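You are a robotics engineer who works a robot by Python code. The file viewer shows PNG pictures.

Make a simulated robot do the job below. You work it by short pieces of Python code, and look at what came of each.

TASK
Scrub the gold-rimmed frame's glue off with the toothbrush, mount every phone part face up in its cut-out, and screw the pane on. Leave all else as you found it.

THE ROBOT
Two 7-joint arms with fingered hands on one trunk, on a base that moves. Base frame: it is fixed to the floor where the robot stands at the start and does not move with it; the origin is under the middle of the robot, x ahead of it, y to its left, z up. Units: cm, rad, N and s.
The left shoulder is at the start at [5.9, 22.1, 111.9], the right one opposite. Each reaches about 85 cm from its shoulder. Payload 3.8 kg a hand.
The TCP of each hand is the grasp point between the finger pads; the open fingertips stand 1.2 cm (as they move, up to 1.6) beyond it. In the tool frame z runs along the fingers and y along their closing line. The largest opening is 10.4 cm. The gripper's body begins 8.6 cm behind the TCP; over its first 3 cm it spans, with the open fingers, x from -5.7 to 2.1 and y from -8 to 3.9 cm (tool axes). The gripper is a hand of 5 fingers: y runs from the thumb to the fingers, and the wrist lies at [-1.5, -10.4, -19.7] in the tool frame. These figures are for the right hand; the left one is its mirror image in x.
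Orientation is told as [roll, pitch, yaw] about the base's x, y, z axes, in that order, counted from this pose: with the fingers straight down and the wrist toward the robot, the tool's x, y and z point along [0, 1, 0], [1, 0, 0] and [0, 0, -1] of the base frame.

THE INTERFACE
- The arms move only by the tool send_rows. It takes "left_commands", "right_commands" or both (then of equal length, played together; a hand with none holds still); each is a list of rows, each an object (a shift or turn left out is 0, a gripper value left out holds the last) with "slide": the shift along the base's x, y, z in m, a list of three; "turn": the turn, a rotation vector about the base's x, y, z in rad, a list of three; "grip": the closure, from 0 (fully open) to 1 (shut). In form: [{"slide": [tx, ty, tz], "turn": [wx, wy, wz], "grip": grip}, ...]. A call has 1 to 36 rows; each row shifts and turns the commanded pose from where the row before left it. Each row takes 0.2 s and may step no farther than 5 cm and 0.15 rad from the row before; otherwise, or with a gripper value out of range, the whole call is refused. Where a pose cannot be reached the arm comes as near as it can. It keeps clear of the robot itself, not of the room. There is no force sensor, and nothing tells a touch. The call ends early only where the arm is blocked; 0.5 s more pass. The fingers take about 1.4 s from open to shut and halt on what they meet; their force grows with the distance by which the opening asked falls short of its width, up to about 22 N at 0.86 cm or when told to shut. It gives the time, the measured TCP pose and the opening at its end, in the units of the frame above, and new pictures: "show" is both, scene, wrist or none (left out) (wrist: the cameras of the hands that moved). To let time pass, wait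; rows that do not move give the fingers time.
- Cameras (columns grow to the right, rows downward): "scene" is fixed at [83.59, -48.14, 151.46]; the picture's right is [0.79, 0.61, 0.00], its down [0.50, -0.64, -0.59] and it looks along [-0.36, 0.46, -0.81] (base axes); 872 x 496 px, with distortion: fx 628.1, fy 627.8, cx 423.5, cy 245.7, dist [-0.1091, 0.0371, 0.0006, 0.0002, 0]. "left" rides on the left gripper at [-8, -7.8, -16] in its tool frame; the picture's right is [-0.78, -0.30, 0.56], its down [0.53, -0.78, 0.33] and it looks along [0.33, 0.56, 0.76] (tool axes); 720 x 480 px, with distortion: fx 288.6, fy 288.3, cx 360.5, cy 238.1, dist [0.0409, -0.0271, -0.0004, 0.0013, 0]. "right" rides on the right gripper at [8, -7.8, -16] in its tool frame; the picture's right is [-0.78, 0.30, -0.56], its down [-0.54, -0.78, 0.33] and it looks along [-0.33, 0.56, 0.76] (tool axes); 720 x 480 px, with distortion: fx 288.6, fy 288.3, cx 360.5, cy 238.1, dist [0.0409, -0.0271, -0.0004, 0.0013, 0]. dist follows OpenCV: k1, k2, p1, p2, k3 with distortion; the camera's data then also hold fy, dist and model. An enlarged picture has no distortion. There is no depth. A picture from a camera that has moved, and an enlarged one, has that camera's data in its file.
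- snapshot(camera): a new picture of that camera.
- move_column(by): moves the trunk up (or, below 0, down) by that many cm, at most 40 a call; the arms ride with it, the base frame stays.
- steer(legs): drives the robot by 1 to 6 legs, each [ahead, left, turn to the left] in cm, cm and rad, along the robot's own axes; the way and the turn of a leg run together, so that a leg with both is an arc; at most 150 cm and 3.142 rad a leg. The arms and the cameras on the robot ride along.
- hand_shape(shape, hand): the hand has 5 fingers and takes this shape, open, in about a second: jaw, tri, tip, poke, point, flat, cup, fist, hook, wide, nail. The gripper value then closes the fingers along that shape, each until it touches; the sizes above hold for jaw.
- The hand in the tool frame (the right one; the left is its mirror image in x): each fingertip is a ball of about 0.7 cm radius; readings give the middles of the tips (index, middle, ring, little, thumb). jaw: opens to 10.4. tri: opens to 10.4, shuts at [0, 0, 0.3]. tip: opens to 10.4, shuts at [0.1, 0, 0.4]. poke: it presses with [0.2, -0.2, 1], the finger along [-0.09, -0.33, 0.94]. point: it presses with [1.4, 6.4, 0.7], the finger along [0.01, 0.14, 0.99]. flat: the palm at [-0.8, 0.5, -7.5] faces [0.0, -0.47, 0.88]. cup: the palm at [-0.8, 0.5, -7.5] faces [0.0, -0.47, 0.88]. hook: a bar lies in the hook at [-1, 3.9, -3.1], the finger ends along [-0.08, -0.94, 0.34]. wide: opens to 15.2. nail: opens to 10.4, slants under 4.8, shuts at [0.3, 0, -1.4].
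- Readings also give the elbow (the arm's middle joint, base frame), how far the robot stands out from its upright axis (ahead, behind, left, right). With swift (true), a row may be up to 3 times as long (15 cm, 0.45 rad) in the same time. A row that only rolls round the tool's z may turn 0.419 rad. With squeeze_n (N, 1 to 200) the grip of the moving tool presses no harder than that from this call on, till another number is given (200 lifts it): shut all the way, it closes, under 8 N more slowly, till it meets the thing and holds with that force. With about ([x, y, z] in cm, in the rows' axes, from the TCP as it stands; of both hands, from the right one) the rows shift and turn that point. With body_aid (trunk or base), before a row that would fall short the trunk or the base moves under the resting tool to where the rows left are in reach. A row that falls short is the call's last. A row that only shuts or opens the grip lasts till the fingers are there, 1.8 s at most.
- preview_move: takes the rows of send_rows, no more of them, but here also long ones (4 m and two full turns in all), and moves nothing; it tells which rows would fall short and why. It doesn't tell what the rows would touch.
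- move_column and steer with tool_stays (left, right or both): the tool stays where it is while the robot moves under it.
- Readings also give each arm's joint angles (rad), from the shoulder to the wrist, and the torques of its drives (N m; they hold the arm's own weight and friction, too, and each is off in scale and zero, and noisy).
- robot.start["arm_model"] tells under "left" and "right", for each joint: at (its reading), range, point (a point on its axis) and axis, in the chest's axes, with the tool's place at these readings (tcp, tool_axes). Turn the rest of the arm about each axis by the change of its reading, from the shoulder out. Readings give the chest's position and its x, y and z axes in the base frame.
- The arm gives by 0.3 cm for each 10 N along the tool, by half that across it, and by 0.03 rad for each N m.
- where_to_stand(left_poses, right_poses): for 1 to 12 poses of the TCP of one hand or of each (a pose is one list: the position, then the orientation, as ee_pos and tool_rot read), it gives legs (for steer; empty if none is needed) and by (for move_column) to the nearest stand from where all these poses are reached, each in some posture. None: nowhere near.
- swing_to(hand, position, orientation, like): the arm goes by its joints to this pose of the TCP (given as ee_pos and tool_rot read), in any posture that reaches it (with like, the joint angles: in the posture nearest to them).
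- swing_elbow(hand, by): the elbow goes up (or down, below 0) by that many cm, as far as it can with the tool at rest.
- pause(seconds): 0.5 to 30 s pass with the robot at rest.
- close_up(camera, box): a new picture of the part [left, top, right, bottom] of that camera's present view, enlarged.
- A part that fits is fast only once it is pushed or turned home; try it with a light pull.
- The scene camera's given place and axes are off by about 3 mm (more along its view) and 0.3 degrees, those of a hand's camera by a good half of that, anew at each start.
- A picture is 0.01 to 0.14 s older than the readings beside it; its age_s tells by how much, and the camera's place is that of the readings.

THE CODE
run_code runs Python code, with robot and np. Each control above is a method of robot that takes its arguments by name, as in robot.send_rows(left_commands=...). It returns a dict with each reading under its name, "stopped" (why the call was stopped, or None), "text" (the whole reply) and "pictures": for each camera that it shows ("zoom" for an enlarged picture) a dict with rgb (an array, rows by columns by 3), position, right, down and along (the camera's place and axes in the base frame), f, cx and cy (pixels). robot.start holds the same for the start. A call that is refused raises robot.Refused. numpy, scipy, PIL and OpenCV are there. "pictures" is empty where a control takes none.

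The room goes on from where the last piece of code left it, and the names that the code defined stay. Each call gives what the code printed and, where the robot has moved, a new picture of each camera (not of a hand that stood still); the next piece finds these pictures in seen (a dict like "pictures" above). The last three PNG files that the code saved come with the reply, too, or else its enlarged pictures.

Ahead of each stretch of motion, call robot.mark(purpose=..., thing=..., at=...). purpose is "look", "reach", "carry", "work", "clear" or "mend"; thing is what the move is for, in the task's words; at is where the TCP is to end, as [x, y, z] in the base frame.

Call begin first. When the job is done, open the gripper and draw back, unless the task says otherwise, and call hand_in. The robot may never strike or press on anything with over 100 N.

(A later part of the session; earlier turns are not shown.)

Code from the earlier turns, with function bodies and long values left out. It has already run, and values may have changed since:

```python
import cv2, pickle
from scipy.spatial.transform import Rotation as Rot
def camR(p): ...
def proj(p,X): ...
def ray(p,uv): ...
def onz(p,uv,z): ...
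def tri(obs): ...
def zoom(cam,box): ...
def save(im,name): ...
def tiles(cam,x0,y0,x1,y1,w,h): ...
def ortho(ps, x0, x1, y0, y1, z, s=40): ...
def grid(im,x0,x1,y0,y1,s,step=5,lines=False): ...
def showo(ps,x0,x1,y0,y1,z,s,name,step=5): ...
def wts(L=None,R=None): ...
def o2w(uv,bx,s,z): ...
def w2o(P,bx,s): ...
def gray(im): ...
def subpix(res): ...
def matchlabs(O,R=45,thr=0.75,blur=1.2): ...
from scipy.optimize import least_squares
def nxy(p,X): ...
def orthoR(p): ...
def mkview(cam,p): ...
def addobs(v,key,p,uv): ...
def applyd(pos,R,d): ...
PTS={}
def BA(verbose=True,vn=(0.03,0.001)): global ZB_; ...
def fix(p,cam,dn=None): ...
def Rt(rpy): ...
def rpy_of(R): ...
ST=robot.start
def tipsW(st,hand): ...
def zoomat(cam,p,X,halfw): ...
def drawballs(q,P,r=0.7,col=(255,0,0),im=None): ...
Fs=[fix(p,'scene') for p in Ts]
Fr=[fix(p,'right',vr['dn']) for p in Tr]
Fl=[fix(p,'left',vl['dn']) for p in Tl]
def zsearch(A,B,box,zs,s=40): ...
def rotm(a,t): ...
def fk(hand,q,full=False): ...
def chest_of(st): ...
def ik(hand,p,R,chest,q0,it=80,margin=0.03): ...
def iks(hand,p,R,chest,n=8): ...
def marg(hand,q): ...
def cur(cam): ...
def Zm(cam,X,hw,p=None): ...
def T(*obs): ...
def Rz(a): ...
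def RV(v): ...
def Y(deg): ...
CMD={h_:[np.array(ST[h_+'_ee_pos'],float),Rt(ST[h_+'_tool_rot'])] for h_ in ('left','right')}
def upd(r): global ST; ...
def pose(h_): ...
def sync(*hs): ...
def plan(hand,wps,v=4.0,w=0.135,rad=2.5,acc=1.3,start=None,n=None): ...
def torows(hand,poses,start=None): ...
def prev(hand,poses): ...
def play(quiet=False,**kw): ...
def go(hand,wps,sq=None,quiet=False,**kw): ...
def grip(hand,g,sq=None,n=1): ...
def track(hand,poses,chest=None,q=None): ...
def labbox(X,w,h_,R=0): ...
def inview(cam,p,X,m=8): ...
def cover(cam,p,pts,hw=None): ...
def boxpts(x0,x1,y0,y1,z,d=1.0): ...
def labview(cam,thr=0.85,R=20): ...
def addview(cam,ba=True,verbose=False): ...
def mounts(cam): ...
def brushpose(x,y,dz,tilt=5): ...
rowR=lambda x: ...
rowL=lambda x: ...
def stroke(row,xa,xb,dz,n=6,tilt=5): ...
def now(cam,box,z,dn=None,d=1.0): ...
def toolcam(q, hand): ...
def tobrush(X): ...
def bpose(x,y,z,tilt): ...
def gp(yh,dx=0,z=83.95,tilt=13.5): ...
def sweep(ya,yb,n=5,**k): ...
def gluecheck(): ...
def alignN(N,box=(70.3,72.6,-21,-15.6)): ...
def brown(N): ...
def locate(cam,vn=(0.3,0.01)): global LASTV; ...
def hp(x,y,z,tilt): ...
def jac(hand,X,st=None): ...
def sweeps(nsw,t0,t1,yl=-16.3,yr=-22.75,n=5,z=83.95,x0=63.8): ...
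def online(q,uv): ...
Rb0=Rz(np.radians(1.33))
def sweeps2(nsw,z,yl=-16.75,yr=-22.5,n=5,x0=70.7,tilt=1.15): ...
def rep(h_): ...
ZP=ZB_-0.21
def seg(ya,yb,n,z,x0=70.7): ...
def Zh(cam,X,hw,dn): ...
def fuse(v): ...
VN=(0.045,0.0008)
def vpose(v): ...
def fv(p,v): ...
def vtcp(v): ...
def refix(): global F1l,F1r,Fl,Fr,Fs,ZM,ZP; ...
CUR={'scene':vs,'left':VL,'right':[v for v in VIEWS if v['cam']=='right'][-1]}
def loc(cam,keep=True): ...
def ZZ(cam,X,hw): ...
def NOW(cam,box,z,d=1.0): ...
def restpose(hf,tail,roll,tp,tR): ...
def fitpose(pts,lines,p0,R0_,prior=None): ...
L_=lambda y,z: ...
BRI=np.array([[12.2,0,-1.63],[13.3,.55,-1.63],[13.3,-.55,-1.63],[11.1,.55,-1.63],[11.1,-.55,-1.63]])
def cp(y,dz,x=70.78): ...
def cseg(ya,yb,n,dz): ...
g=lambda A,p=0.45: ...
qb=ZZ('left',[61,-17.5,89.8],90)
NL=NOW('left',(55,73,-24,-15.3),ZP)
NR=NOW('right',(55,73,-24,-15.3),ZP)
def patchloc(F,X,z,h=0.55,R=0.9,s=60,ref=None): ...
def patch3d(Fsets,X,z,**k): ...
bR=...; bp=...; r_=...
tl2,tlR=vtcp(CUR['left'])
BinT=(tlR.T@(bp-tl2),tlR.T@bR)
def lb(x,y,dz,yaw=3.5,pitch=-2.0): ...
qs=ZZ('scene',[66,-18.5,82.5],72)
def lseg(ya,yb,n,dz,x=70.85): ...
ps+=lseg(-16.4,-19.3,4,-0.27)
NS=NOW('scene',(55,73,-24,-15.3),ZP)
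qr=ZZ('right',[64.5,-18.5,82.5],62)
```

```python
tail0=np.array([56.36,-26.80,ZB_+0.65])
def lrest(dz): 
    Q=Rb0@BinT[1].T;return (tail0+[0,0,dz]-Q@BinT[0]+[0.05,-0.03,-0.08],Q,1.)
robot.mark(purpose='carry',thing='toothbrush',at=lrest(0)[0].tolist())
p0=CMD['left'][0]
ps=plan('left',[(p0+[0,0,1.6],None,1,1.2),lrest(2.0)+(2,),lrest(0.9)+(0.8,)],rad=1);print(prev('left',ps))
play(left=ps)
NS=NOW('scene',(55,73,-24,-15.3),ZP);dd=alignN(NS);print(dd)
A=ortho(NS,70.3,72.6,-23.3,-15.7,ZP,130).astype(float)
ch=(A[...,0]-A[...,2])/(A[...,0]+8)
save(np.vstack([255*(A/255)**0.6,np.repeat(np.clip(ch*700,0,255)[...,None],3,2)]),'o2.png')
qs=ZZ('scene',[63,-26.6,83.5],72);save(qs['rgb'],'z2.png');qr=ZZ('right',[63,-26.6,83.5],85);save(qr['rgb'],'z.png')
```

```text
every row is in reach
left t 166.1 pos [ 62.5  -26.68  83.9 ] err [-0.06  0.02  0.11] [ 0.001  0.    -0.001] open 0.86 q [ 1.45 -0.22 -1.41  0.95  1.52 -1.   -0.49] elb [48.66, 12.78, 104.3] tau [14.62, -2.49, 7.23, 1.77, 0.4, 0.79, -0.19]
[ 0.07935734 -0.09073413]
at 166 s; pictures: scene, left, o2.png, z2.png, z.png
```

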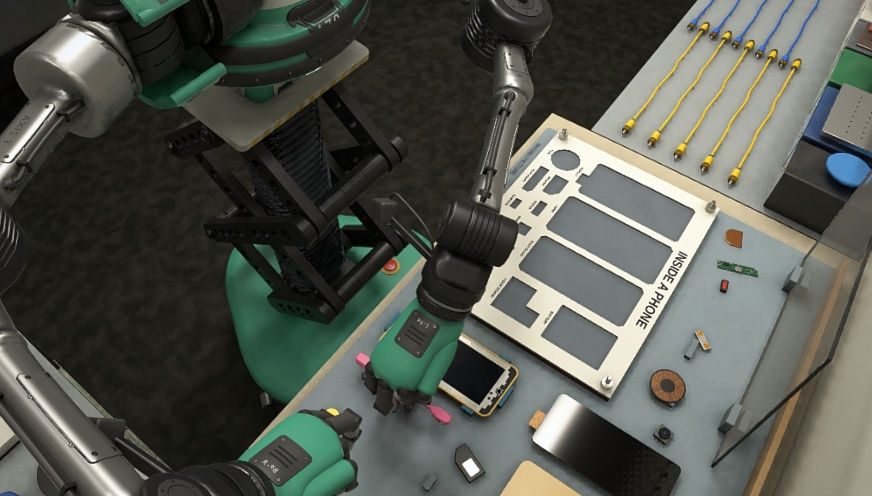

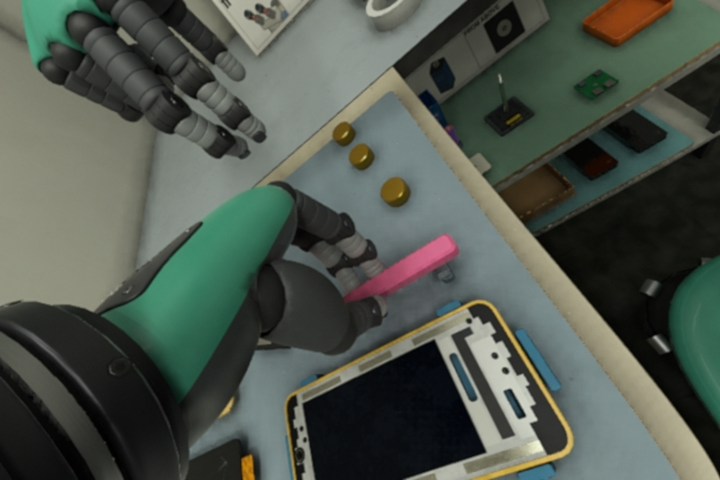

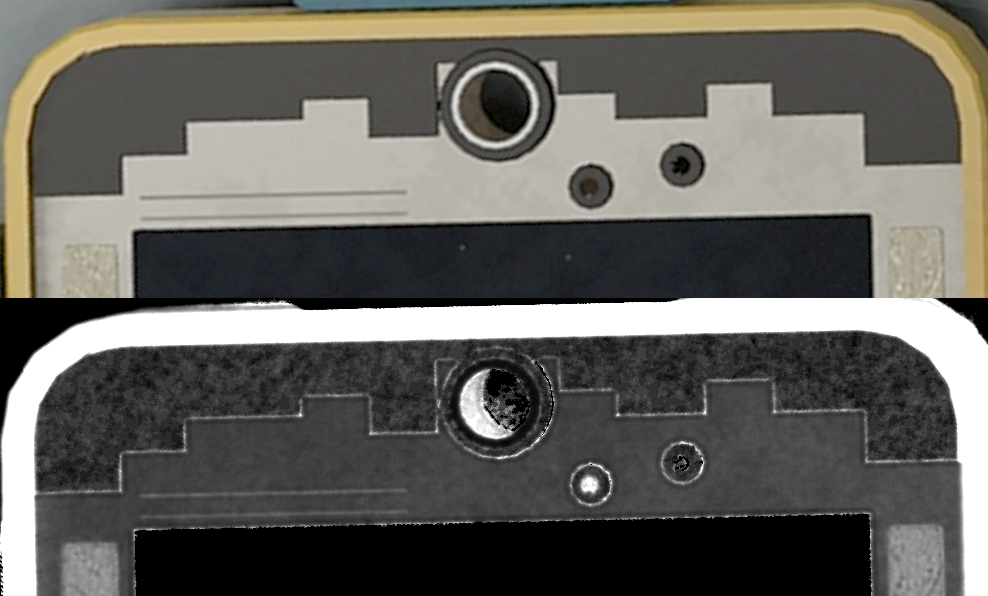

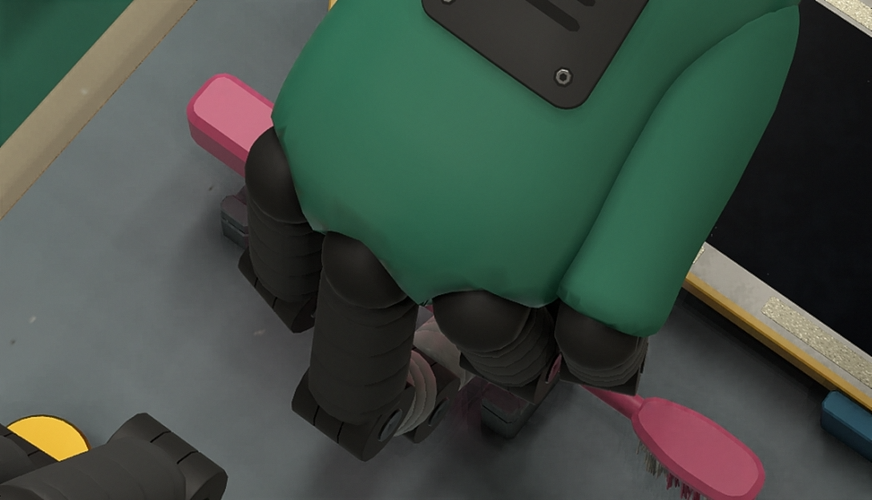

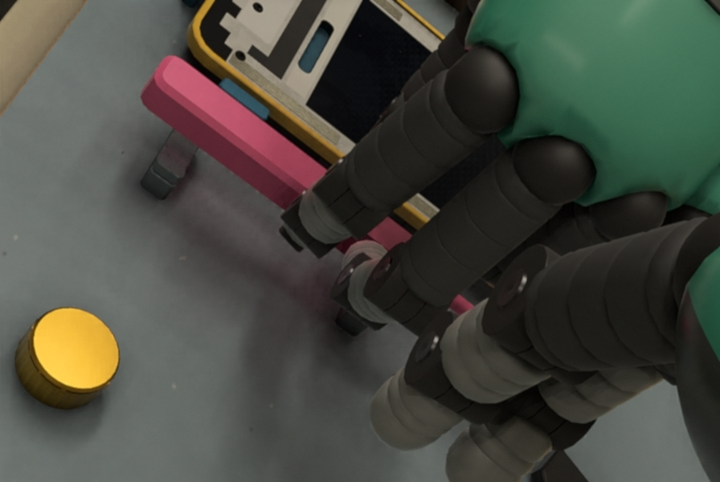

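```python
tail,e=tri([(qs,(205,90)),(qr,(166,66))]);print(tail,e)
hd=onz(qs,(646,409),tail[2]-0.3)[0];print(hd)
yawe=np.arctan2(hd[1]-tail[1],hd[0]-tail[0]);print(np.degrees(yawe))
mid=tail+(hd-tail)*0.45;ywant=-26.80+(mid[0]-56.92)*0.023;print(ywant-mid[1])
assert abs(ywant-mid[1])<0.4 and abs(np.degrees(yawe)-1.33)<4
p0,Q0=CMD['left'];Q1=Rz(np.radians(1.33)-yawe)@Q0
go('left',[(p0+[0,ywant-mid[1],-0.35],Q1,1,0.5),(p0+[0,ywant-mid[1],-(tail[2]-tail0[2])+0.04],Q1,1,0.4)],rad=0.2)
grip('left',0.75)
robot.mark(purpose='clear',thing='toothbrush',at=[73,32,96])
p0=CMD['left'][0]
ps=plan('left',[(p0+[0,0,4],None,0.75,1.5),([68,0,94],Y(-90),0.75),([73,32,96],Y(-90),0.75)]);print(prev('left',ps))
play(left=ps);loc('left')
NS=NOW('scene',(55,73,-30,-15.3),82.8)
save(np.hstack([grid(ortho(F_,54,74,-31,-14,82.94,40),54,74,-31,-14,40,1) for F_ in (Fs,NS)]),'o2.png')
```

```text
[ 56.28892292 -26.80634813  83.97909164] [0.009483056681713918, 0.0094830566817051]
[ 67.1406915  -26.50937671  83.67909164]
1.5675751990629674
-0.0294879722072956
left t 167.1 pos [ 62.41 -26.76  82.9 ] err [-0.15 -0.03  0.11] [0.001 0.    0.004] open 0.78 q [ 1.47 -0.22 -1.48  0.94  1.59 -0.95 -0.5 ] elb [48.36, 12.62, 104.84] tau [13.76, -1.1, 5.96, 1.53, 0.26, 0.32, -0.16]
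left t 168.6 pos [ 62.5  -26.66  82.87] err [-0.06  0.07  0.08] [0.003 0.002 0.002] open 2.61 q [ 1.47 -0.22 -1.48  0.93  1.59 -0.96 -0.5 ] elb [48.44, 12.34, 104.66] tau [15.24, -2.17, 6.91, 1.7, 0.43, 0.72, -0.17]
tips [[-0.79, 1.95, 0.35], [0.87, 2.01, 0.37], [2.45, -0.72, -5.85], [3.61, -0.82, -6.2], [0.06, -2.06, 0.23]]
every row is in reach
left t 173.1 pos [72.76 32.14 96.14] err [-0.24  0.14  0.14] [-0.002 -0.002 -0.001] open 2.61 q [ 1.58  0.9  -1.14  1.05  1.98 -1.67 -1.36] elb [41.89, 43.05, 110.13] tau [15.71, 1.96, 6.91, 0.81, 0.74, 0.15, -0.11]
left 18 labels, mean off [0.161 0.052 0.   ] sd [0.01  0.012 0.   ]
  left tcp [72.74 32.16 96.25] vs cmd [-0.26  0.16  0.25] dn [ 0.02  -0.051 -0.066  0.001  0.     0.   ]
at 173 s; pictures: scene, left, o2.png
```

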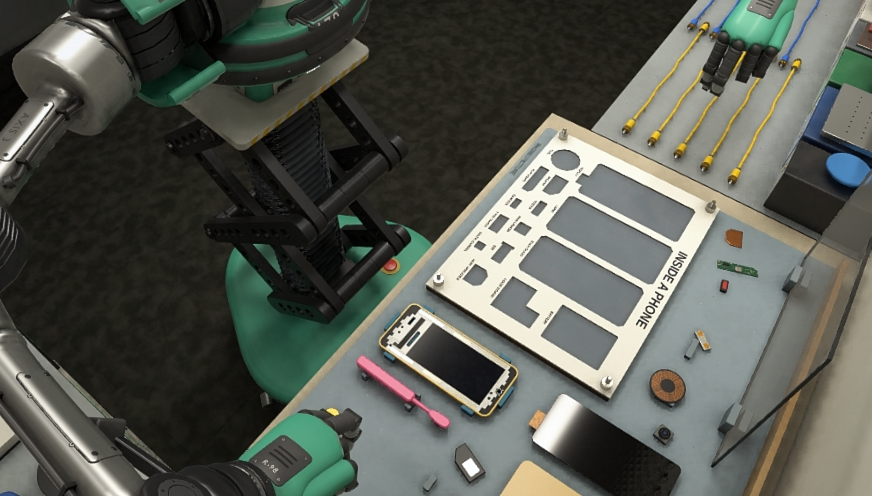

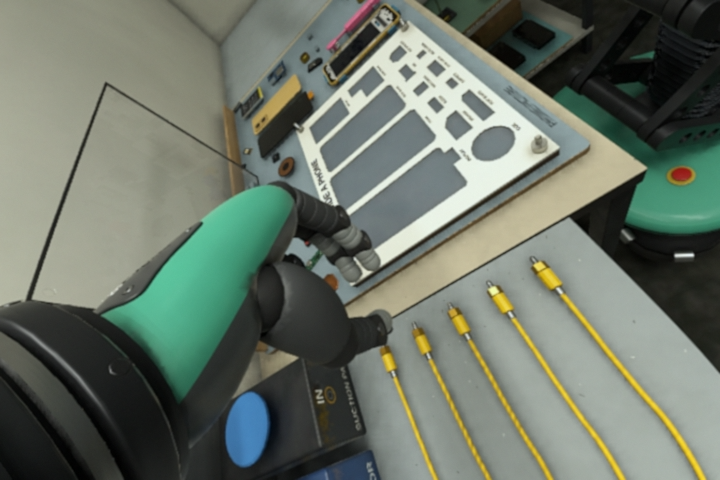

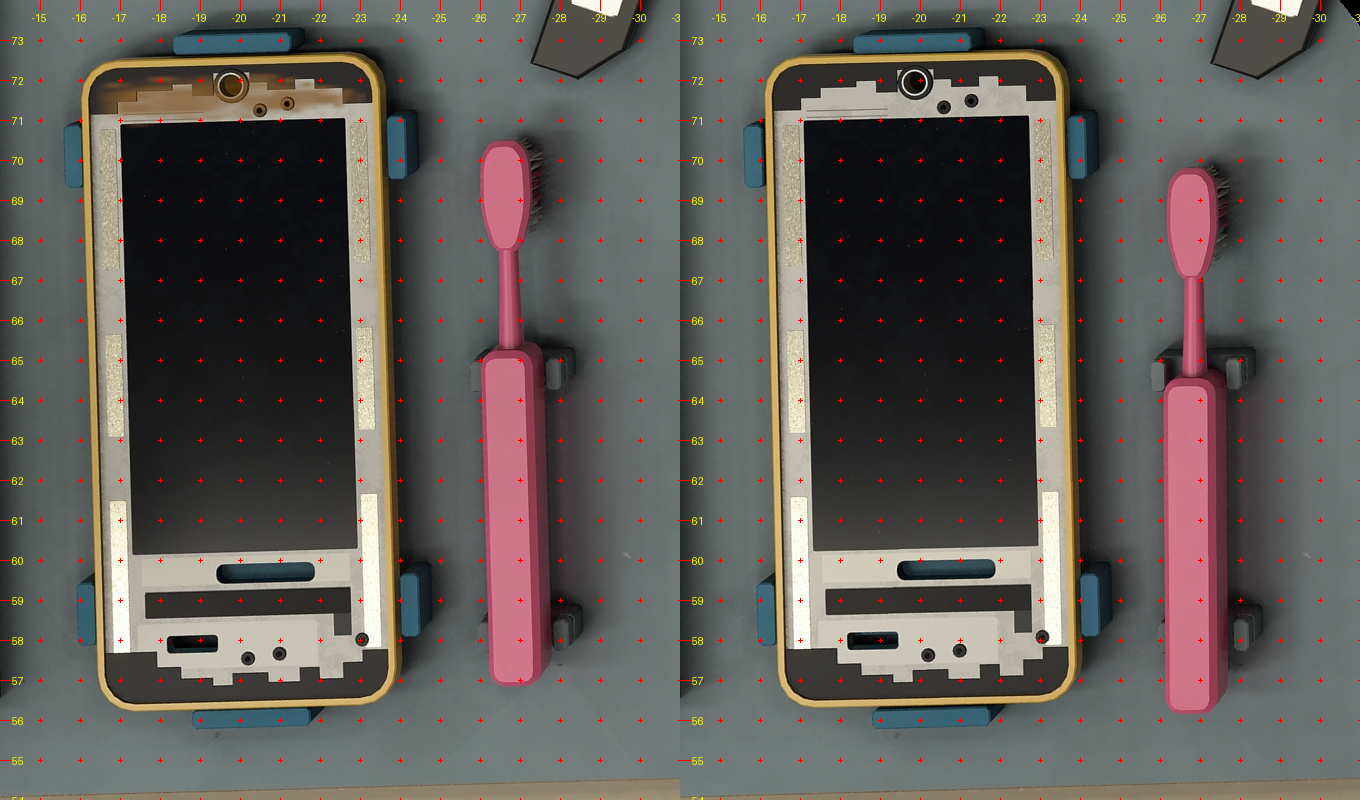

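```python
BA(vn=VN);refix()
BYAW=np.arctan2(*(PTS['cFR']-PTS['cNR'])[[1,0]]);print(np.degrees(BYAW))
bx2=(54,85,-15,25);s2=80
O=ortho(Fs,*bx2,ZB_,s2);G=gray(O)
bg=cv2.morphologyEx(G,cv2.MORPH_CLOSE,np.ones((3,3)))
mask=((G<140)).astype(np.uint8)
cs,_=cv2.findContours(mask,cv2.RETR_LIST,cv2.CHAIN_APPROX_NONE)
names={'display':(72,17),'frame':(72,8.5),'back':(72,0),'battery':(76.5,-7.5),'logic':(67,-8),'coil':(60,17.7),'speaker':(61.3,12.3),'port':(58.3,11.6),'buzzer':(61.7,7),'earpiece':(58.5,5.8),'main':(61.7,2.4),'zoom':(58.6,1.2),'sim':(61.7,-2.7),'selfie':(58.7,-3.6),'heat':(61,-8)}
CUT={}
def toB(P,c): return (np.atleast_2d(P)[:,:2]-c[:2])@Rz(BYAW)[:2,:2]
for n,xy in names.items():
    uv=w2o([xy[0],xy[1],0],bx2,s2)[0]
    cc=[c_ for c_ in cs if cv2.pointPolygonTest(c_,tuple(map(float,uv)),False)>0];c_=min(cc,key=cv2.contourArea)
    W=o2w(c_[:,0,:],bx2,s2,ZB_);Bc=toB(W,W.mean(0))
    lo=np.percentile(Bc,1.5,axis=0)-0.006;hi=np.percentile(Bc,98.5,axis=0)+0.006
    cen=W.mean(0)[:2]+Rz(BYAW)[:2,:2]@((lo+hi)/2)
    poly=o2w(cv2.approxPolyDP(c_,3,True)[:,0,:],bx2,s2,ZB_)
    CUT[n]=dict(c=np.r_[cen,ZB_],size=hi-lo,poly=toB(poly,cen))
    print(n,cen.round(2),(hi-lo).round(2),CUT[n]['poly'].round(2).tolist())
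```

```text
scene [-0.3116 -0.5428 -0.1761  0.0031 -0.006  -0.0032] +- [0.075  0.066  0.087  0.0007 0.0009 0.0006]
left [-1.870e-02  9.430e-02  2.349e-01 -3.900e-03  1.000e-04  1.200e-03] +- [0.0408 0.0383 0.0525 0.0006 0.0006 0.0006]
right [-0.0365  0.185   0.087  -0.0021 -0.0015 -0.0025] +- [0.0223 0.0172 0.047  0.0003 0.0003 0.0005]
zb 82.30010311388237 0.038844635207215115 rms 0.382545180817867
{'cFR': [82.73, -12.32, 82.3], 'cNR': [55.73, -13.09, 82.3], 'pFR': [81.5, -11.16, 83.18], 'pNR': [56.89, -11.86, 83.18], 'sFR': [81.49, -11.15, 84.3], 'sNR': [56.89, -11.86, 84.29]}
1.6160130635887353
display [70.64 17.18] [17.04  7.33] [[8.51, -3.27], [8.51, 3.27], [8.12, 3.66], [-7.0, 3.65], [-7.4, 3.27], [-7.41, 0.15], [-8.51, 0.13], [-8.51, -2.14], [-7.43, -2.15], [-7.41, -3.28], [-7.03, -3.65], [8.12, -3.65]]
frame [71.23  8.58] [16.59  7.68] [[8.29, -3.3], [8.3, 3.28], [7.76, 3.83], [-7.75, 3.83], [-8.29, 3.31], [-8.3, -3.28], [-7.76, -3.82], [7.74, -3.83]]
back [71.47  0.18] [15.74  7.14] [[7.86, -3.02], [7.86, 3.02], [7.34, 3.55], [-7.34, 3.56], [-7.87, 3.03], [-7.86, -3.03], [-7.3, -3.57], [7.32, -3.55]]
battery [75.68 -7.41] [8.14 5.74] [[4.05, -2.72], [4.07, 2.71], [3.93, 2.86], [-3.92, 2.86], [-4.06, 2.72], [-4.06, -2.67], [-3.93, -2.86], [3.91, -2.85]]
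logic [67.08 -7.66] [5.93 5.53] [[2.95, -2.76], [2.96, -0.17], [0.85, -0.12], [0.85, 2.75], [-2.95, 2.76], [-2.95, -2.75]]
coil [58.76 17.83] [4.52 4.52] [[2.25, -0.46], [2.25, 0.48], [1.89, 1.3], [1.26, 1.92], [0.47, 2.25], [-0.44, 2.25], [-1.29, 1.9], [-1.92, 1.27], [-2.24, 0.48], [-2.26, -0.44], [-1.92, -1.27], [-1.27, -1.91], [-0.46, -2.25], [0.46, -2.25], [1.27, -1.91], [1.91, -1.28]]
speaker [60.32 12.28] [2.33 4.12] [[0.22, -2.05], [1.15, -0.92], [1.16, 2.02], [1.12, 2.06], [-1.15, 2.05], [-1.15, -2.04]]
Traceback (most recent call last):
  File "code83", line 14, in <module>
    cc=[c_ for c_ in cs if cv2.pointPolygonTest(c_,tuple(map(float,uv)),False)>0];c_=min(cc,key=cv2.contourArea)
                                                                                     ~~~^^^^^^^^^^^^^^^^^^^^^^^^
ValueError: min() iterable argument is empty
at 173 s; pictures: none, as the robot has not moved
```

```python
for n,xy in names.items():
    uv=w2o([xy[0]-1.15,xy[1],0],bx2,s2)[0]
    cc=[c_ for c_ in cs if cv2.pointPolygonTest(c_,tuple(map(float,uv)),False)>0];c_=min(cc,key=cv2.contourArea)
    W=o2w(c_[:,0,:],bx2,s2,ZB_);Bc=toB(W,W.mean(0))
    lo=np.percentile(Bc,1.5,axis=0)-0.006;hi=np.percentile(Bc,98.5,axis=0)+0.006
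    cen=W.mean(0)[:2]+Rz(BYAW)[:2,:2]@((lo+hi)/2)
    poly=o2w(cv2.approxPolyDP(c_,3,True)[:,0,:],bx2,s2,ZB_)
    CUT[n]=dict(c=np.r_[cen,ZB_],size=hi-lo,poly=toB(poly,cen))
    if n in ('port','buzzer','earpiece','main','zoom','sim','selfie','heat'): print(n,cen.round(2),(hi-lo).round(2),CUT[n]['poly'].round(2).tolist())
NSall=NOW('scene',(55,100,-47,25),81.3,1.5)
box=(84,94,-14,24)
save(np.vstack([grid(ortho(F_,*box,ZM+0.3,42),*box,42,1) for F_ in (NSall,F1l,Fl)]),'o2.png')
box=(71,103,-46,-13)
save(grid(ortho(F1r,*box,ZM+0.8,42),*box,42,1),'z.png')
```

```text
port [57.23 11.58] [1.53 5.71] [[0.29, -2.85], [0.75, -2.21], [0.75, 2.84], [-0.75, 2.85], [-0.76, -2.83]]
buzzer [60.66  7.09] [1.23 2.93] [[0.52, -1.46], [0.6, -1.38], [0.61, 1.35], [0.5, 1.46], [-0.52, 1.45], [-0.6, 1.38], [-0.6, -1.38], [-0.53, -1.45]]
earpiece [57.49  5.79] [1.03 2.03] [[0.43, -1.0], [0.5, -0.91], [0.5, 0.92], [0.43, 1.0], [-0.41, 1.01], [-0.5, 0.93], [-0.5, -0.92], [-0.43, -1.0]]
main [60.78  2.49] [1.93 1.93] [[0.95, -0.88], [0.95, 0.89], [0.76, 0.96], [-0.92, 0.92], [-0.95, -0.88], [-0.88, -0.96], [0.87, -0.95]]
zoom [57.62  1.19] [1.53 3.33] [[0.66, -1.66], [0.76, -1.56], [0.76, 1.58], [0.67, 1.66], [-0.67, 1.66], [-0.76, 1.56], [-0.76, -1.57], [-0.67, -1.66]]
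sim [60.84 -2.73] [1.93 3.54] [[0.94, 1.76], [-0.96, 1.75], [-0.96, 1.26], [-0.75, 1.22], [-0.75, -1.76], [0.75, -1.75], [0.75, 1.23], [0.95, 1.25]]
selfie [57.76 -3.62] [1.34 1.34] [[0.65, -0.58], [0.62, 0.62], [0.35, 0.66], [-0.6, 0.64], [-0.65, 0.58], [-0.65, -0.6], [-0.55, -0.66], [0.58, -0.66]]
heat [60.28 -7.95] [2.53 3.14] [[0.53, -1.56], [1.26, -0.8], [1.25, 0.85], [0.53, 1.55], [-1.26, 1.55], [-1.26, -1.55]]
at 173 s; pictures: o2.png, z.png
```

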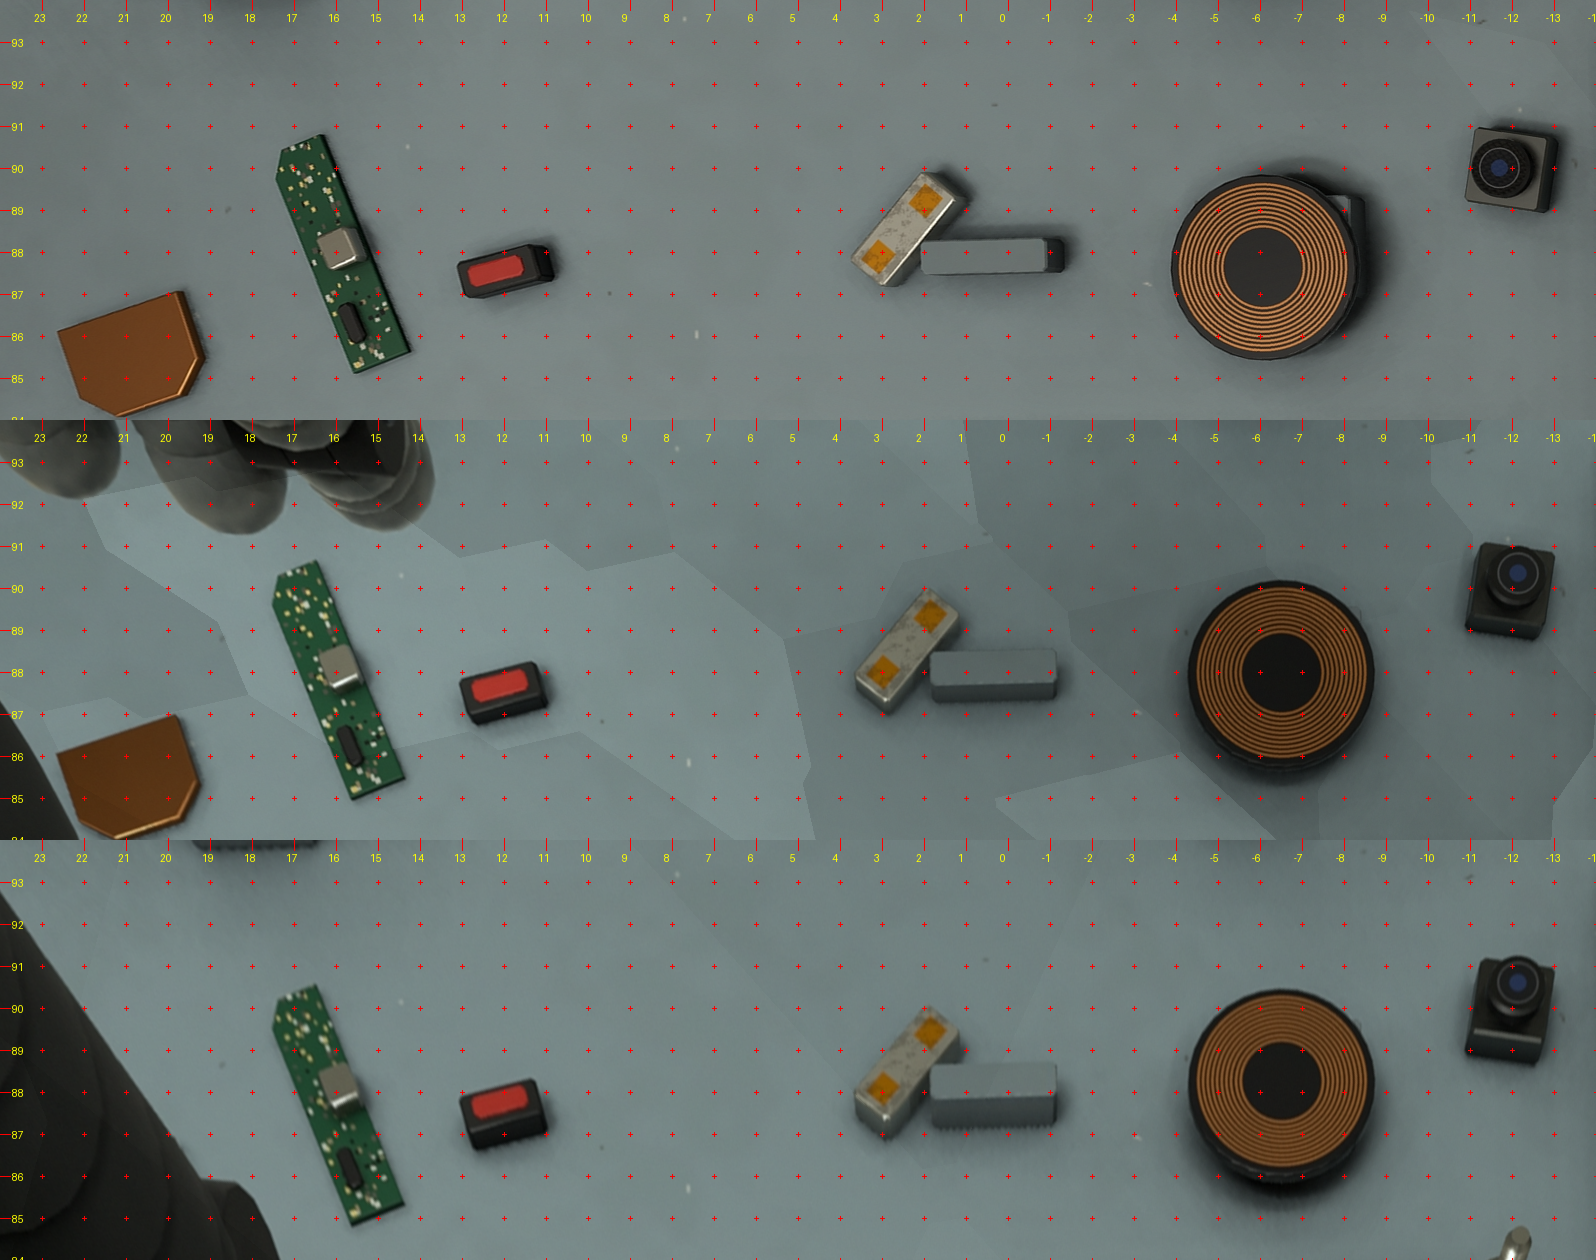

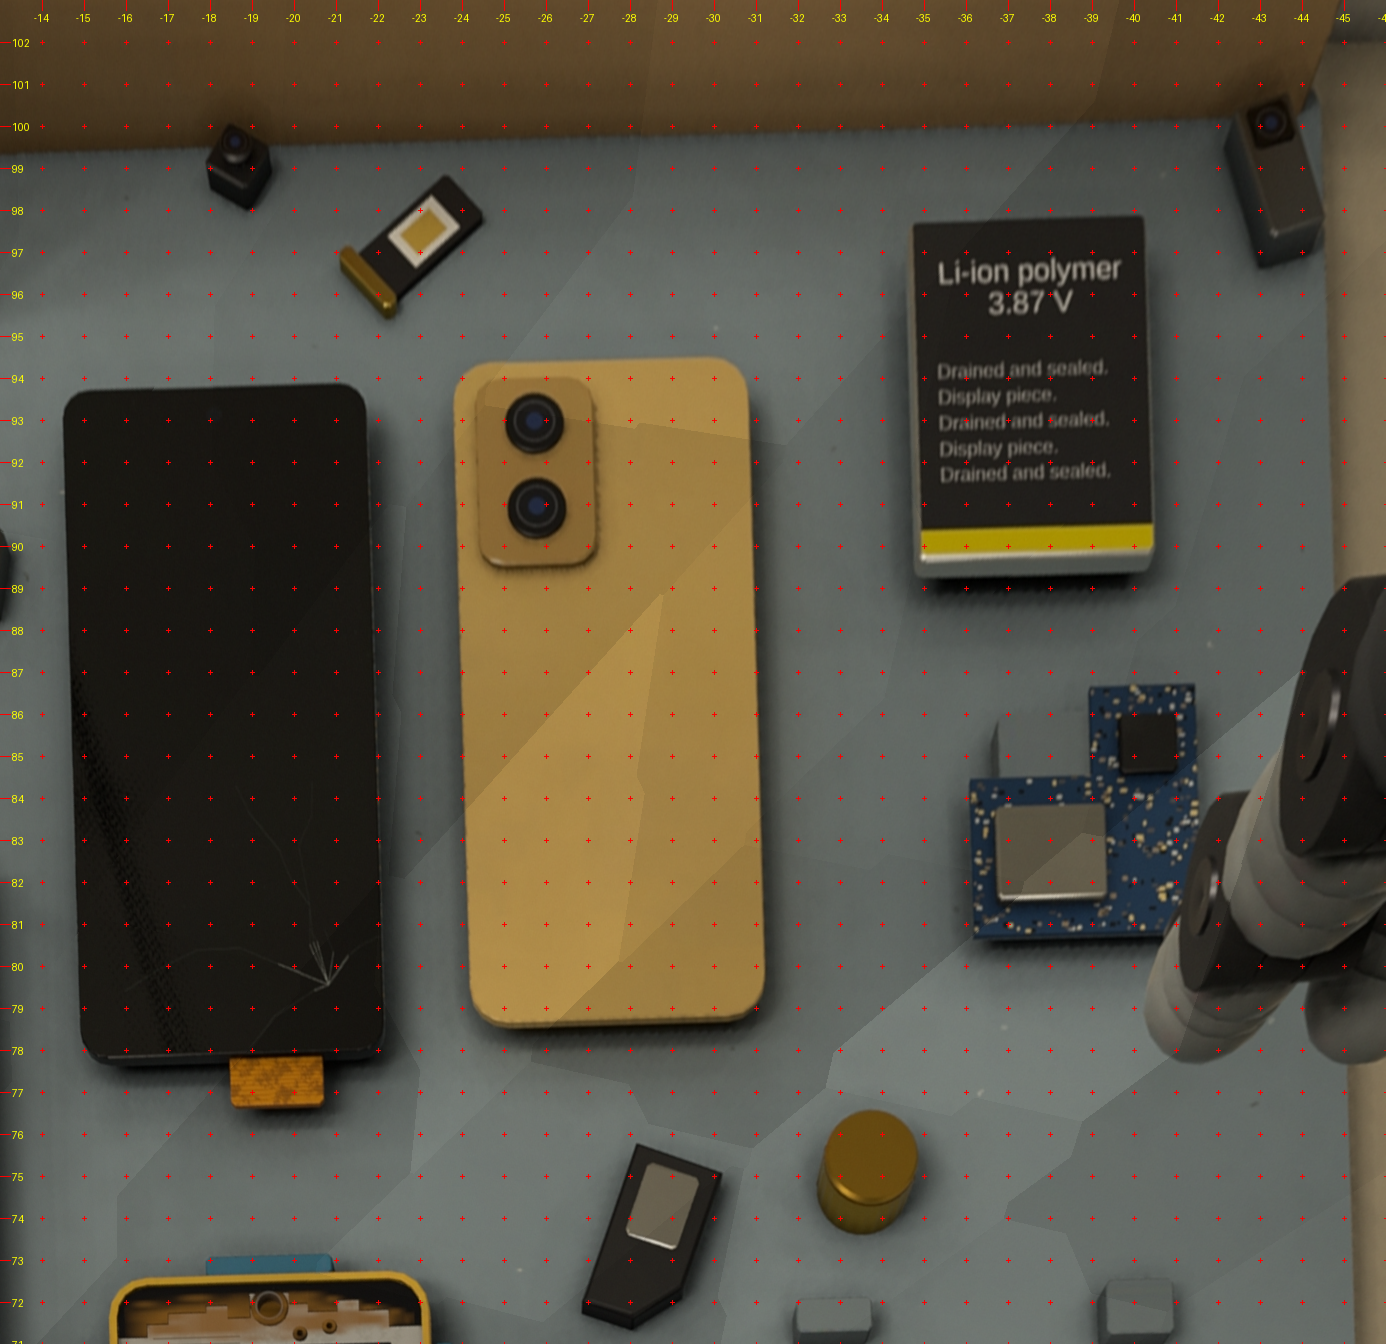

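```python
from scipy.ndimage import map_coordinates, gaussian_filter1d
def rrect(a,b,r,c=(0,0),n=4):
    P=[]
    for k,(sx,sy) in enumerate(((1,1),(-1,1),(-1,-1),(1,-1))):
        for t in np.linspace(0,np.pi/2,n if r>0 else 1)+k*np.pi/2: P.append([c[0]+sx*(a/2-r)+r*np.cos(t),c[1]+sy*(b/2-r)+r*np.sin(t)])
    return np.array(P)
def circ(r,c=(0,0),n=24): t=np.arange(n)*2*np.pi/n;return np.c_[c[0]+r*np.cos(t),c[1]+r*np.sin(t)]
def ccw(P):
    P=np.array(P,float);return P if np.sum(P[:,0]*np.roll(P[:,1],-1)-P[:,1]*np.roll(P[:,0],-1))>0 else P[::-1]
def samples(P,d):
    P=ccw(P);X=[];T_=[]
    for A,B in zip(P,np.roll(P,-1,0)):
        L=np.linalg.norm(B-A)
        if L<1e-6: continue
        n=max(1,int(L/d));t=(B-A)/L
        for k in range(n): X.append(A+(B-A)*(k+.5)/n);T_.append(t)
    return np.array(X),np.array(T_)
MOD={
'frame':dict(poly=rrect(16.46,7.56,0.9),h=0.6,inner=[(rrect(10.85,5.68,0,(1.1,0)),-0.12)]),
'display':dict(poly=rrect(15.8,7.2,0.6),h=0.25,inner=[]),
'back':dict(poly=rrect(15.6,7.0,0.85),h=0.15,inner=[]),
'battery':dict(poly=rrect(8.0,5.6,0.15),h=0.45,inner=[]),
'logic':dict(poly=[[2.9,-2.7],[2.9,-.2],[.8,-.2],[.8,2.7],[-2.9,2.7],[-2.9,-2.7]],h=0.12,inner=[]),
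'coil':dict(poly=circ(2.2),h=0.1,inner=[(circ(0.95),0)]),
'speaker':dict(poly=[[.2,-2],[1.1,-.9],[1.1,2],[-1.1,2],[-1.1,-2]],h=0.45,inner=[]),
'port':dict(poly=[[.26,-2.8],[.7,-2.18],[.7,2.8],[-.7,2.8],[-.7,-2.8]],h=0.1,inner=[]),
'buzzer':dict(poly=rrect(1.1,2.8,0.08,n=2),h=0.4,inner=[]),
'earpiece':dict(poly=rrect(0.9,1.9,0.08,n=2),h=0.4,inner=[]),
'main':dict(poly=rrect(1.8,1.8,0.08,n=2),h=0.5,inner=[]),
'zoom':dict(poly=rrect(1.4,3.2,0.08,n=2),h=0.6,inner=[]),
'sim':dict(poly=[[.9,1.7],[-.9,1.7],[-.9,1.3],[-.7,1.3],[-.7,-1.7],[.7,-1.7],[.7,1.3],[.9,1.3]],h=0.15,inner=[]),
'selfie':dict(poly=rrect(1.2,1.2,0.08,n=2),h=0.4,inner=[]),
'heat':dict(poly=[[.5,-1.5],[1.2,-.8],[1.2,.8],[.5,1.5],[-1.2,1.5],[-1.2,-1.5]],h=0.12,inner=[])}
def capsules():
    C=[]
    for h_ in ('left','right'):
        p,Q=vtcp(CUR[h_]) if np.linalg.norm(CUR[h_]['tcp'][0]-pose(h_)[0])<0.3 else pose(h_);m=-1 if h_=='left' else 1;tp=np.array(ST[h_+'_fingertips']);W=lambda X:p+Q@np.array(X,float)
        for i in range(4):
            mc=np.array([m*(0.9-1.8*i),2.0,-7.6]);t=tp[i];L=np.linalg.norm(t-mc);dv=(t-mc)/L;nv=np.array([0,dv[2],-dv[1]]);bend=np.sqrt(max(0,9.3**2-L**2))/2*0.9
            mid=(t+mc)/2+nv*bend+dv*0.3;C+=[(W(t),W(mid),0.95),(W(mid),W(mc),1.1)]
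        t=tp[4];mc=np.array([m*0.4,-4.3+0.25*(t[1]+1),-4.0]);C+=[(W(t),W(mc),1.05),(W(mc),W([m*0.2,-5.5,-10]),2.0)]
        wr=W([-1.5*m,-10.4,-19.7]);C+=[(W([-1.7*m,-1.5,-10]),W([-1.5*m,-5,-13]),3.6),(W([-1.5*m,-8,-17]),wr,4.6),(wr,np.array(ST[h_+'_elbow']),4.5)]
    return C
def occluded(cpos,X,caps):
    D=X-cpos;L=np.linalg.norm(D,axis=1);D=D/L[:,None];occ=np.zeros(len(X),bool)
    for A,B,r in caps:
        for t in np.linspace(0,1,max(2,int(np.linalg.norm(B-A)/(r*0.5))+1)):
            c_=A+(B-A)*t-cpos;s_=np.clip(D@c_,0,L);occ|=np.linalg.norm(c_-D*s_[:,None],axis=1)<r
    return occ
def modelpts(m,p,R,cpos,h,d):
    X,T_=samples(m['poly'],d);n=np.c_[T_[:,1],-T_[:,0]];cl=R.T@(cpos-p);face=np.sum(n*(cl[:2]-X),1)>0
    bv=m.get('bevel',0.02)
    P=[np.c_[X,np.where(face,-1.,0.),np.where(face,bv,-bv)]];TT=[T_]
    for poly,z in m['inner']:
        X,T_=samples(poly,d);P.append(np.c_[X,np.zeros(len(X)),np.full(len(X),z)]);TT.append(T_)
    P=np.vstack(P);TT=np.vstack(TT);return P,np.c_[TT,np.zeros(len(TT))]
def loc3(P,h): return np.c_[P[:,:2],P[:,2]*h+P[:,3]]
def fitpart(name,views,p,R,sig=(1,1,.3,.05,.05,.3),wins=(.35,.2,.12,.08,.06),caps=None,fith=False,show='fit.png',gmin=6,target=None,ppc=None):
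    m=MOD[name];h=m['h'];p0,R0_=np.array(p,float),np.array(R);x=np.zeros(7);ext=np.ptp(np.array(m['poly']),axis=0).max();d=float(np.clip(ext/45,0.06,0.3))
    caps=capsules() if caps is None else caps
    blur={}
    for win in wins:
        p,R,h=p0+x[:3],RV(x[3:6])@R0_,m['h']+x[6];obs=[]
        for F in views:
            if not F: continue
            cpos=F[0]['position'];P,T_=modelpts(m,p,R,cpos,h,d);W=p+loc3(P,h)@R.T;ok=~occluded(cpos,W,caps)
            UV=[proj(q,W) for q in F];mg=np.array([np.minimum(np.minimum(uv[:,0],q['rgb'].shape[1]-uv[:,0]),np.minimum(uv[:,1],q['rgb'].shape[0]-uv[:,1])) for q,uv in zip(F,UV)]);bi=mg.argmax(0)
            for j,q in enumerate(F):
                k=np.where(ok&(bi==j)&(mg[j]>8))[0]
                if not len(k): continue
                if id(q) not in blur: blur[id(q)]=cv2.GaussianBlur(255*(q['rgb'].astype(np.float32)/255)**0.7,(0,0),1.0)
                I=blur[id(q)];uv=UV[j][k];t=proj(q,W[k]+0.05*T_[k]@R.T)-uv;t/=np.linalg.norm(t,axis=1)[:,None];n=np.c_[t[:,1],-t[:,0]]
                sc=((W[k]-cpos)@q['along']/q['f']).mean();ss=np.arange(-np.ceil(win/sc)-2,np.ceil(win/sc)+2.1,0.5);prof=0
                for a_ in (-.4*d/sc,0,.4*d/sc):
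                    S=uv[:,None]+n[:,None]*ss[None,:,None]+t[:,None]*a_
                    prof=prof+cv2.remap(I,S[...,0].astype(np.float32),S[...,1].astype(np.float32),cv2.INTER_LINEAR,borderMode=cv2.BORDER_REPLICATE)/3
                g_=np.linalg.norm(np.gradient(prof,axis=1),axis=2)*2;sco=g_*np.exp(-.5*(ss*sc/(win*.8))**2)
                pk=np.zeros_like(g_,bool);pk[:,1:-1]=(g_[:,1:-1]>=g_[:,:-2])&(g_[:,1:-1]>g_[:,2:]);i=np.where(pk,sco,0).argmax(1);r=np.arange(len(k));i=np.clip(i,1,len(ss)-2)
                den=g_[r,i-1]-2*g_[r,i]+g_[r,i+1];o=ss[i]+np.where(den<0,.25*(g_[r,i-1]-g_[r,i+1])/np.minimum(den,-1e-6),0);w=np.clip(g_[r,i]/(2.5*gmin),0,1)*(g_[r,i]>gmin*.6)*pk[r,i]
                obs.append((q,P[k],uv+n*o[:,None],n,w,sc,F))
        def res(x):
            p,R,h=p0+x[:3],RV(x[3:6])@R0_,m['h']+x[6]
            r=[np.sum((proj(q,p+loc3(P,h)@R.T)-uv)*n,1)*sc*np.sqrt(w)/max(win/5,0.015) for q,P,uv,n,w,sc,F in obs]
            r=np.concatenate(r);r=np.sign(r)*np.sqrt(np.log1p(r*r))*0.6
            return np.r_[r,x[:6]/np.array(sig),x[6]/(0.2 if fith else 1e-4)]
        sol=least_squares(res,x,x_scale=[.1,.1,.1,.02,.02,.02,.1]);x=sol.x
    p,R,h=p0+x[:3],RV(x[3:6])@R0_,m['h']+x[6];sd=np.sqrt(np.diag(np.linalg.pinv(sol.jac.T@sol.jac)))
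    e=np.degrees(Rot.from_matrix(R).as_euler('xyz'));inl=[int(((np.abs(np.sum((proj(q,p+loc3(P,h)@R.T)-uv)*n,1)*sc)<.025)&(w>0)).sum()) for q,P,uv,n,w,sc,F in obs]
    print(name,'p',p.round(3),'rpy',e.round(2),'h %.2f'%h,'sd',sd[:3].round(3),np.degrees(sd[3:6]).round(2),'inl',inl)
    ims=[];hw=ext/2+0.9;s_=ppc or min(130,520/(2*hw));PW=p+np.c_[np.array(m['poly']),np.zeros(len(m['poly']))]@R.T
    b_=(PW[:,0].min()-.9,PW[:,0].max()+.9,PW[:,1].min()-.9,PW[:,1].max()+.9) if ext>7 else (p[0]-hw,p[0]+hw,p[1]-hw,p[1]+hw)
    if ext>7 and not ppc: s_=min(60,800/(b_[1]-b_[0]))
    for F in views:
        if not F: continue
        im=(255*(ortho(F,*b_,p[2],s_)/255.)**0.7).astype(np.uint8).copy();cpos=F[0]['position'];P,T_=modelpts(m,p,R,cpos,h,d);W=p+loc3(P,h)@R.T;oc=occluded(cpos,W,caps)
        W=cpos+(W-cpos)*((p[2]-cpos[2])/(W[:,2]-cpos[2]))[:,None]
        for uv,o in zip(w2o(W,b_,s_),oc): cv2.circle(im,tuple((uv*16).astype(int)),14,(255,0,0) if o else (0,255,0),-1,cv2.LINE_AA,4)
        ims.append(im)
    LASTIM[name]=np.hstack(ims)
    if show: save(LASTIM[name],show)
    if fith: m['hfit']=h
    return p,R
LASTIM={};REST={}
def stack(names_,fn):
    W=max(LASTIM[n].shape[1] for n in names_);save(np.vstack([np.pad(LASTIM[n],((0,0),(0,W-LASTIM[n].shape[1]),(0,0))) for n in names_]),fn)
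REST['frame']=fitpart('frame',[Fs,F1r,Fr,Fl],[64.2,-19.6,82.2],Rz(BYAW),sig=(1,1,.3,.003,.003,.3),caps=[],fith=True,show='o2.png')
for n,xy,yaw,z in (('heat',(85.6,20.8),198,.12),('port',(87.9,15.9),110,.1),('earpiece',(87.55,12),13,.4),('buzzer',(88.55,2.4),52,.4),('coil',(87.7,-6.3),0,.7),('main',(90,-11.9),-6,.5)):
    REST[n]=fitpart(n,[Fs,F1l,Fl],[xy[0],xy[1],ZM+z],Rz(np.radians(yaw)),sig=(1,1,.3,.003,.003,.3 if n!='coil' else .001),caps=[],fith=True,show=None,ppc=300/(np.ptp(np.array(MOD[n]['poly']),axis=0).max()+1.8))
W_=[LASTIM[n][:298,:894] for n in ('heat','port','earpiece','buzzer','coil','main')]
save(np.vstack([np.hstack(W_[i:i+2]) for i in (0,2,4)]),'z.png')
```

```text
frame p [ 64.242 -19.654  82.183] rpy [-0.07  0.12  1.64] h 0.47 sd [0.003 0.001 0.003] [0.05 0.03 0.02] inl [3, 120, 34, 53, 15, 6, 7, 0, 18, 23, 10, 9, 13, 30, 24, 2, 3, 32, 9, 9, 129, 4, 80, 22, 18, 27, 40, 4, 46]
heat p [85.466 20.953 81.232] rpy [-3.0000e-02 -4.0000e-02 -1.6147e+02] h 0.04 sd [0.003 0.008 0.009] [0.15 0.14 0.18] inl [66, 15, 52, 14, 78, 46, 6, 3]
port p [87.97  16.164 81.141] rpy [-3.0000e-02  1.0000e-02  1.1196e+02] h 0.15 sd [0.005 0.004 0.007] [0.16 0.1  0.08] inl [109, 14, 14, 76, 99]
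earpiece p [87.54  12.024 81.464] rpy [ 0.03 -0.04 14.42] h 0.43 sd [0.004 0.005 0.007] [0.16 0.17 0.28] inl [86, 3, 79, 85]
buzzer p [88.555  2.406 81.399] rpy [-1.200e-01  5.000e-02  5.093e+01] h -0.08 sd [0.005 0.004 0.01 ] [0.16 0.16 0.21] inl [95, 8, 99, 65, 0]
coil p [87.593 -6.406 81.892] rpy [-0.18  0.04  0.  ] h -0.31 sd [0.003 0.003 0.005] [0.11 0.13 0.06] inl [16, 121, 3, 16, 90, 19, 102]
main p [ 89.957 -11.965  81.516] rpy [ 0.01 -0.02 -8.46] h 0.50 sd [0.004 0.002 0.006] [0.16 0.16 0.2 ] inl [28, 63, 56, 56, 103]
at 173 s; pictures: o2.png, z.png
```

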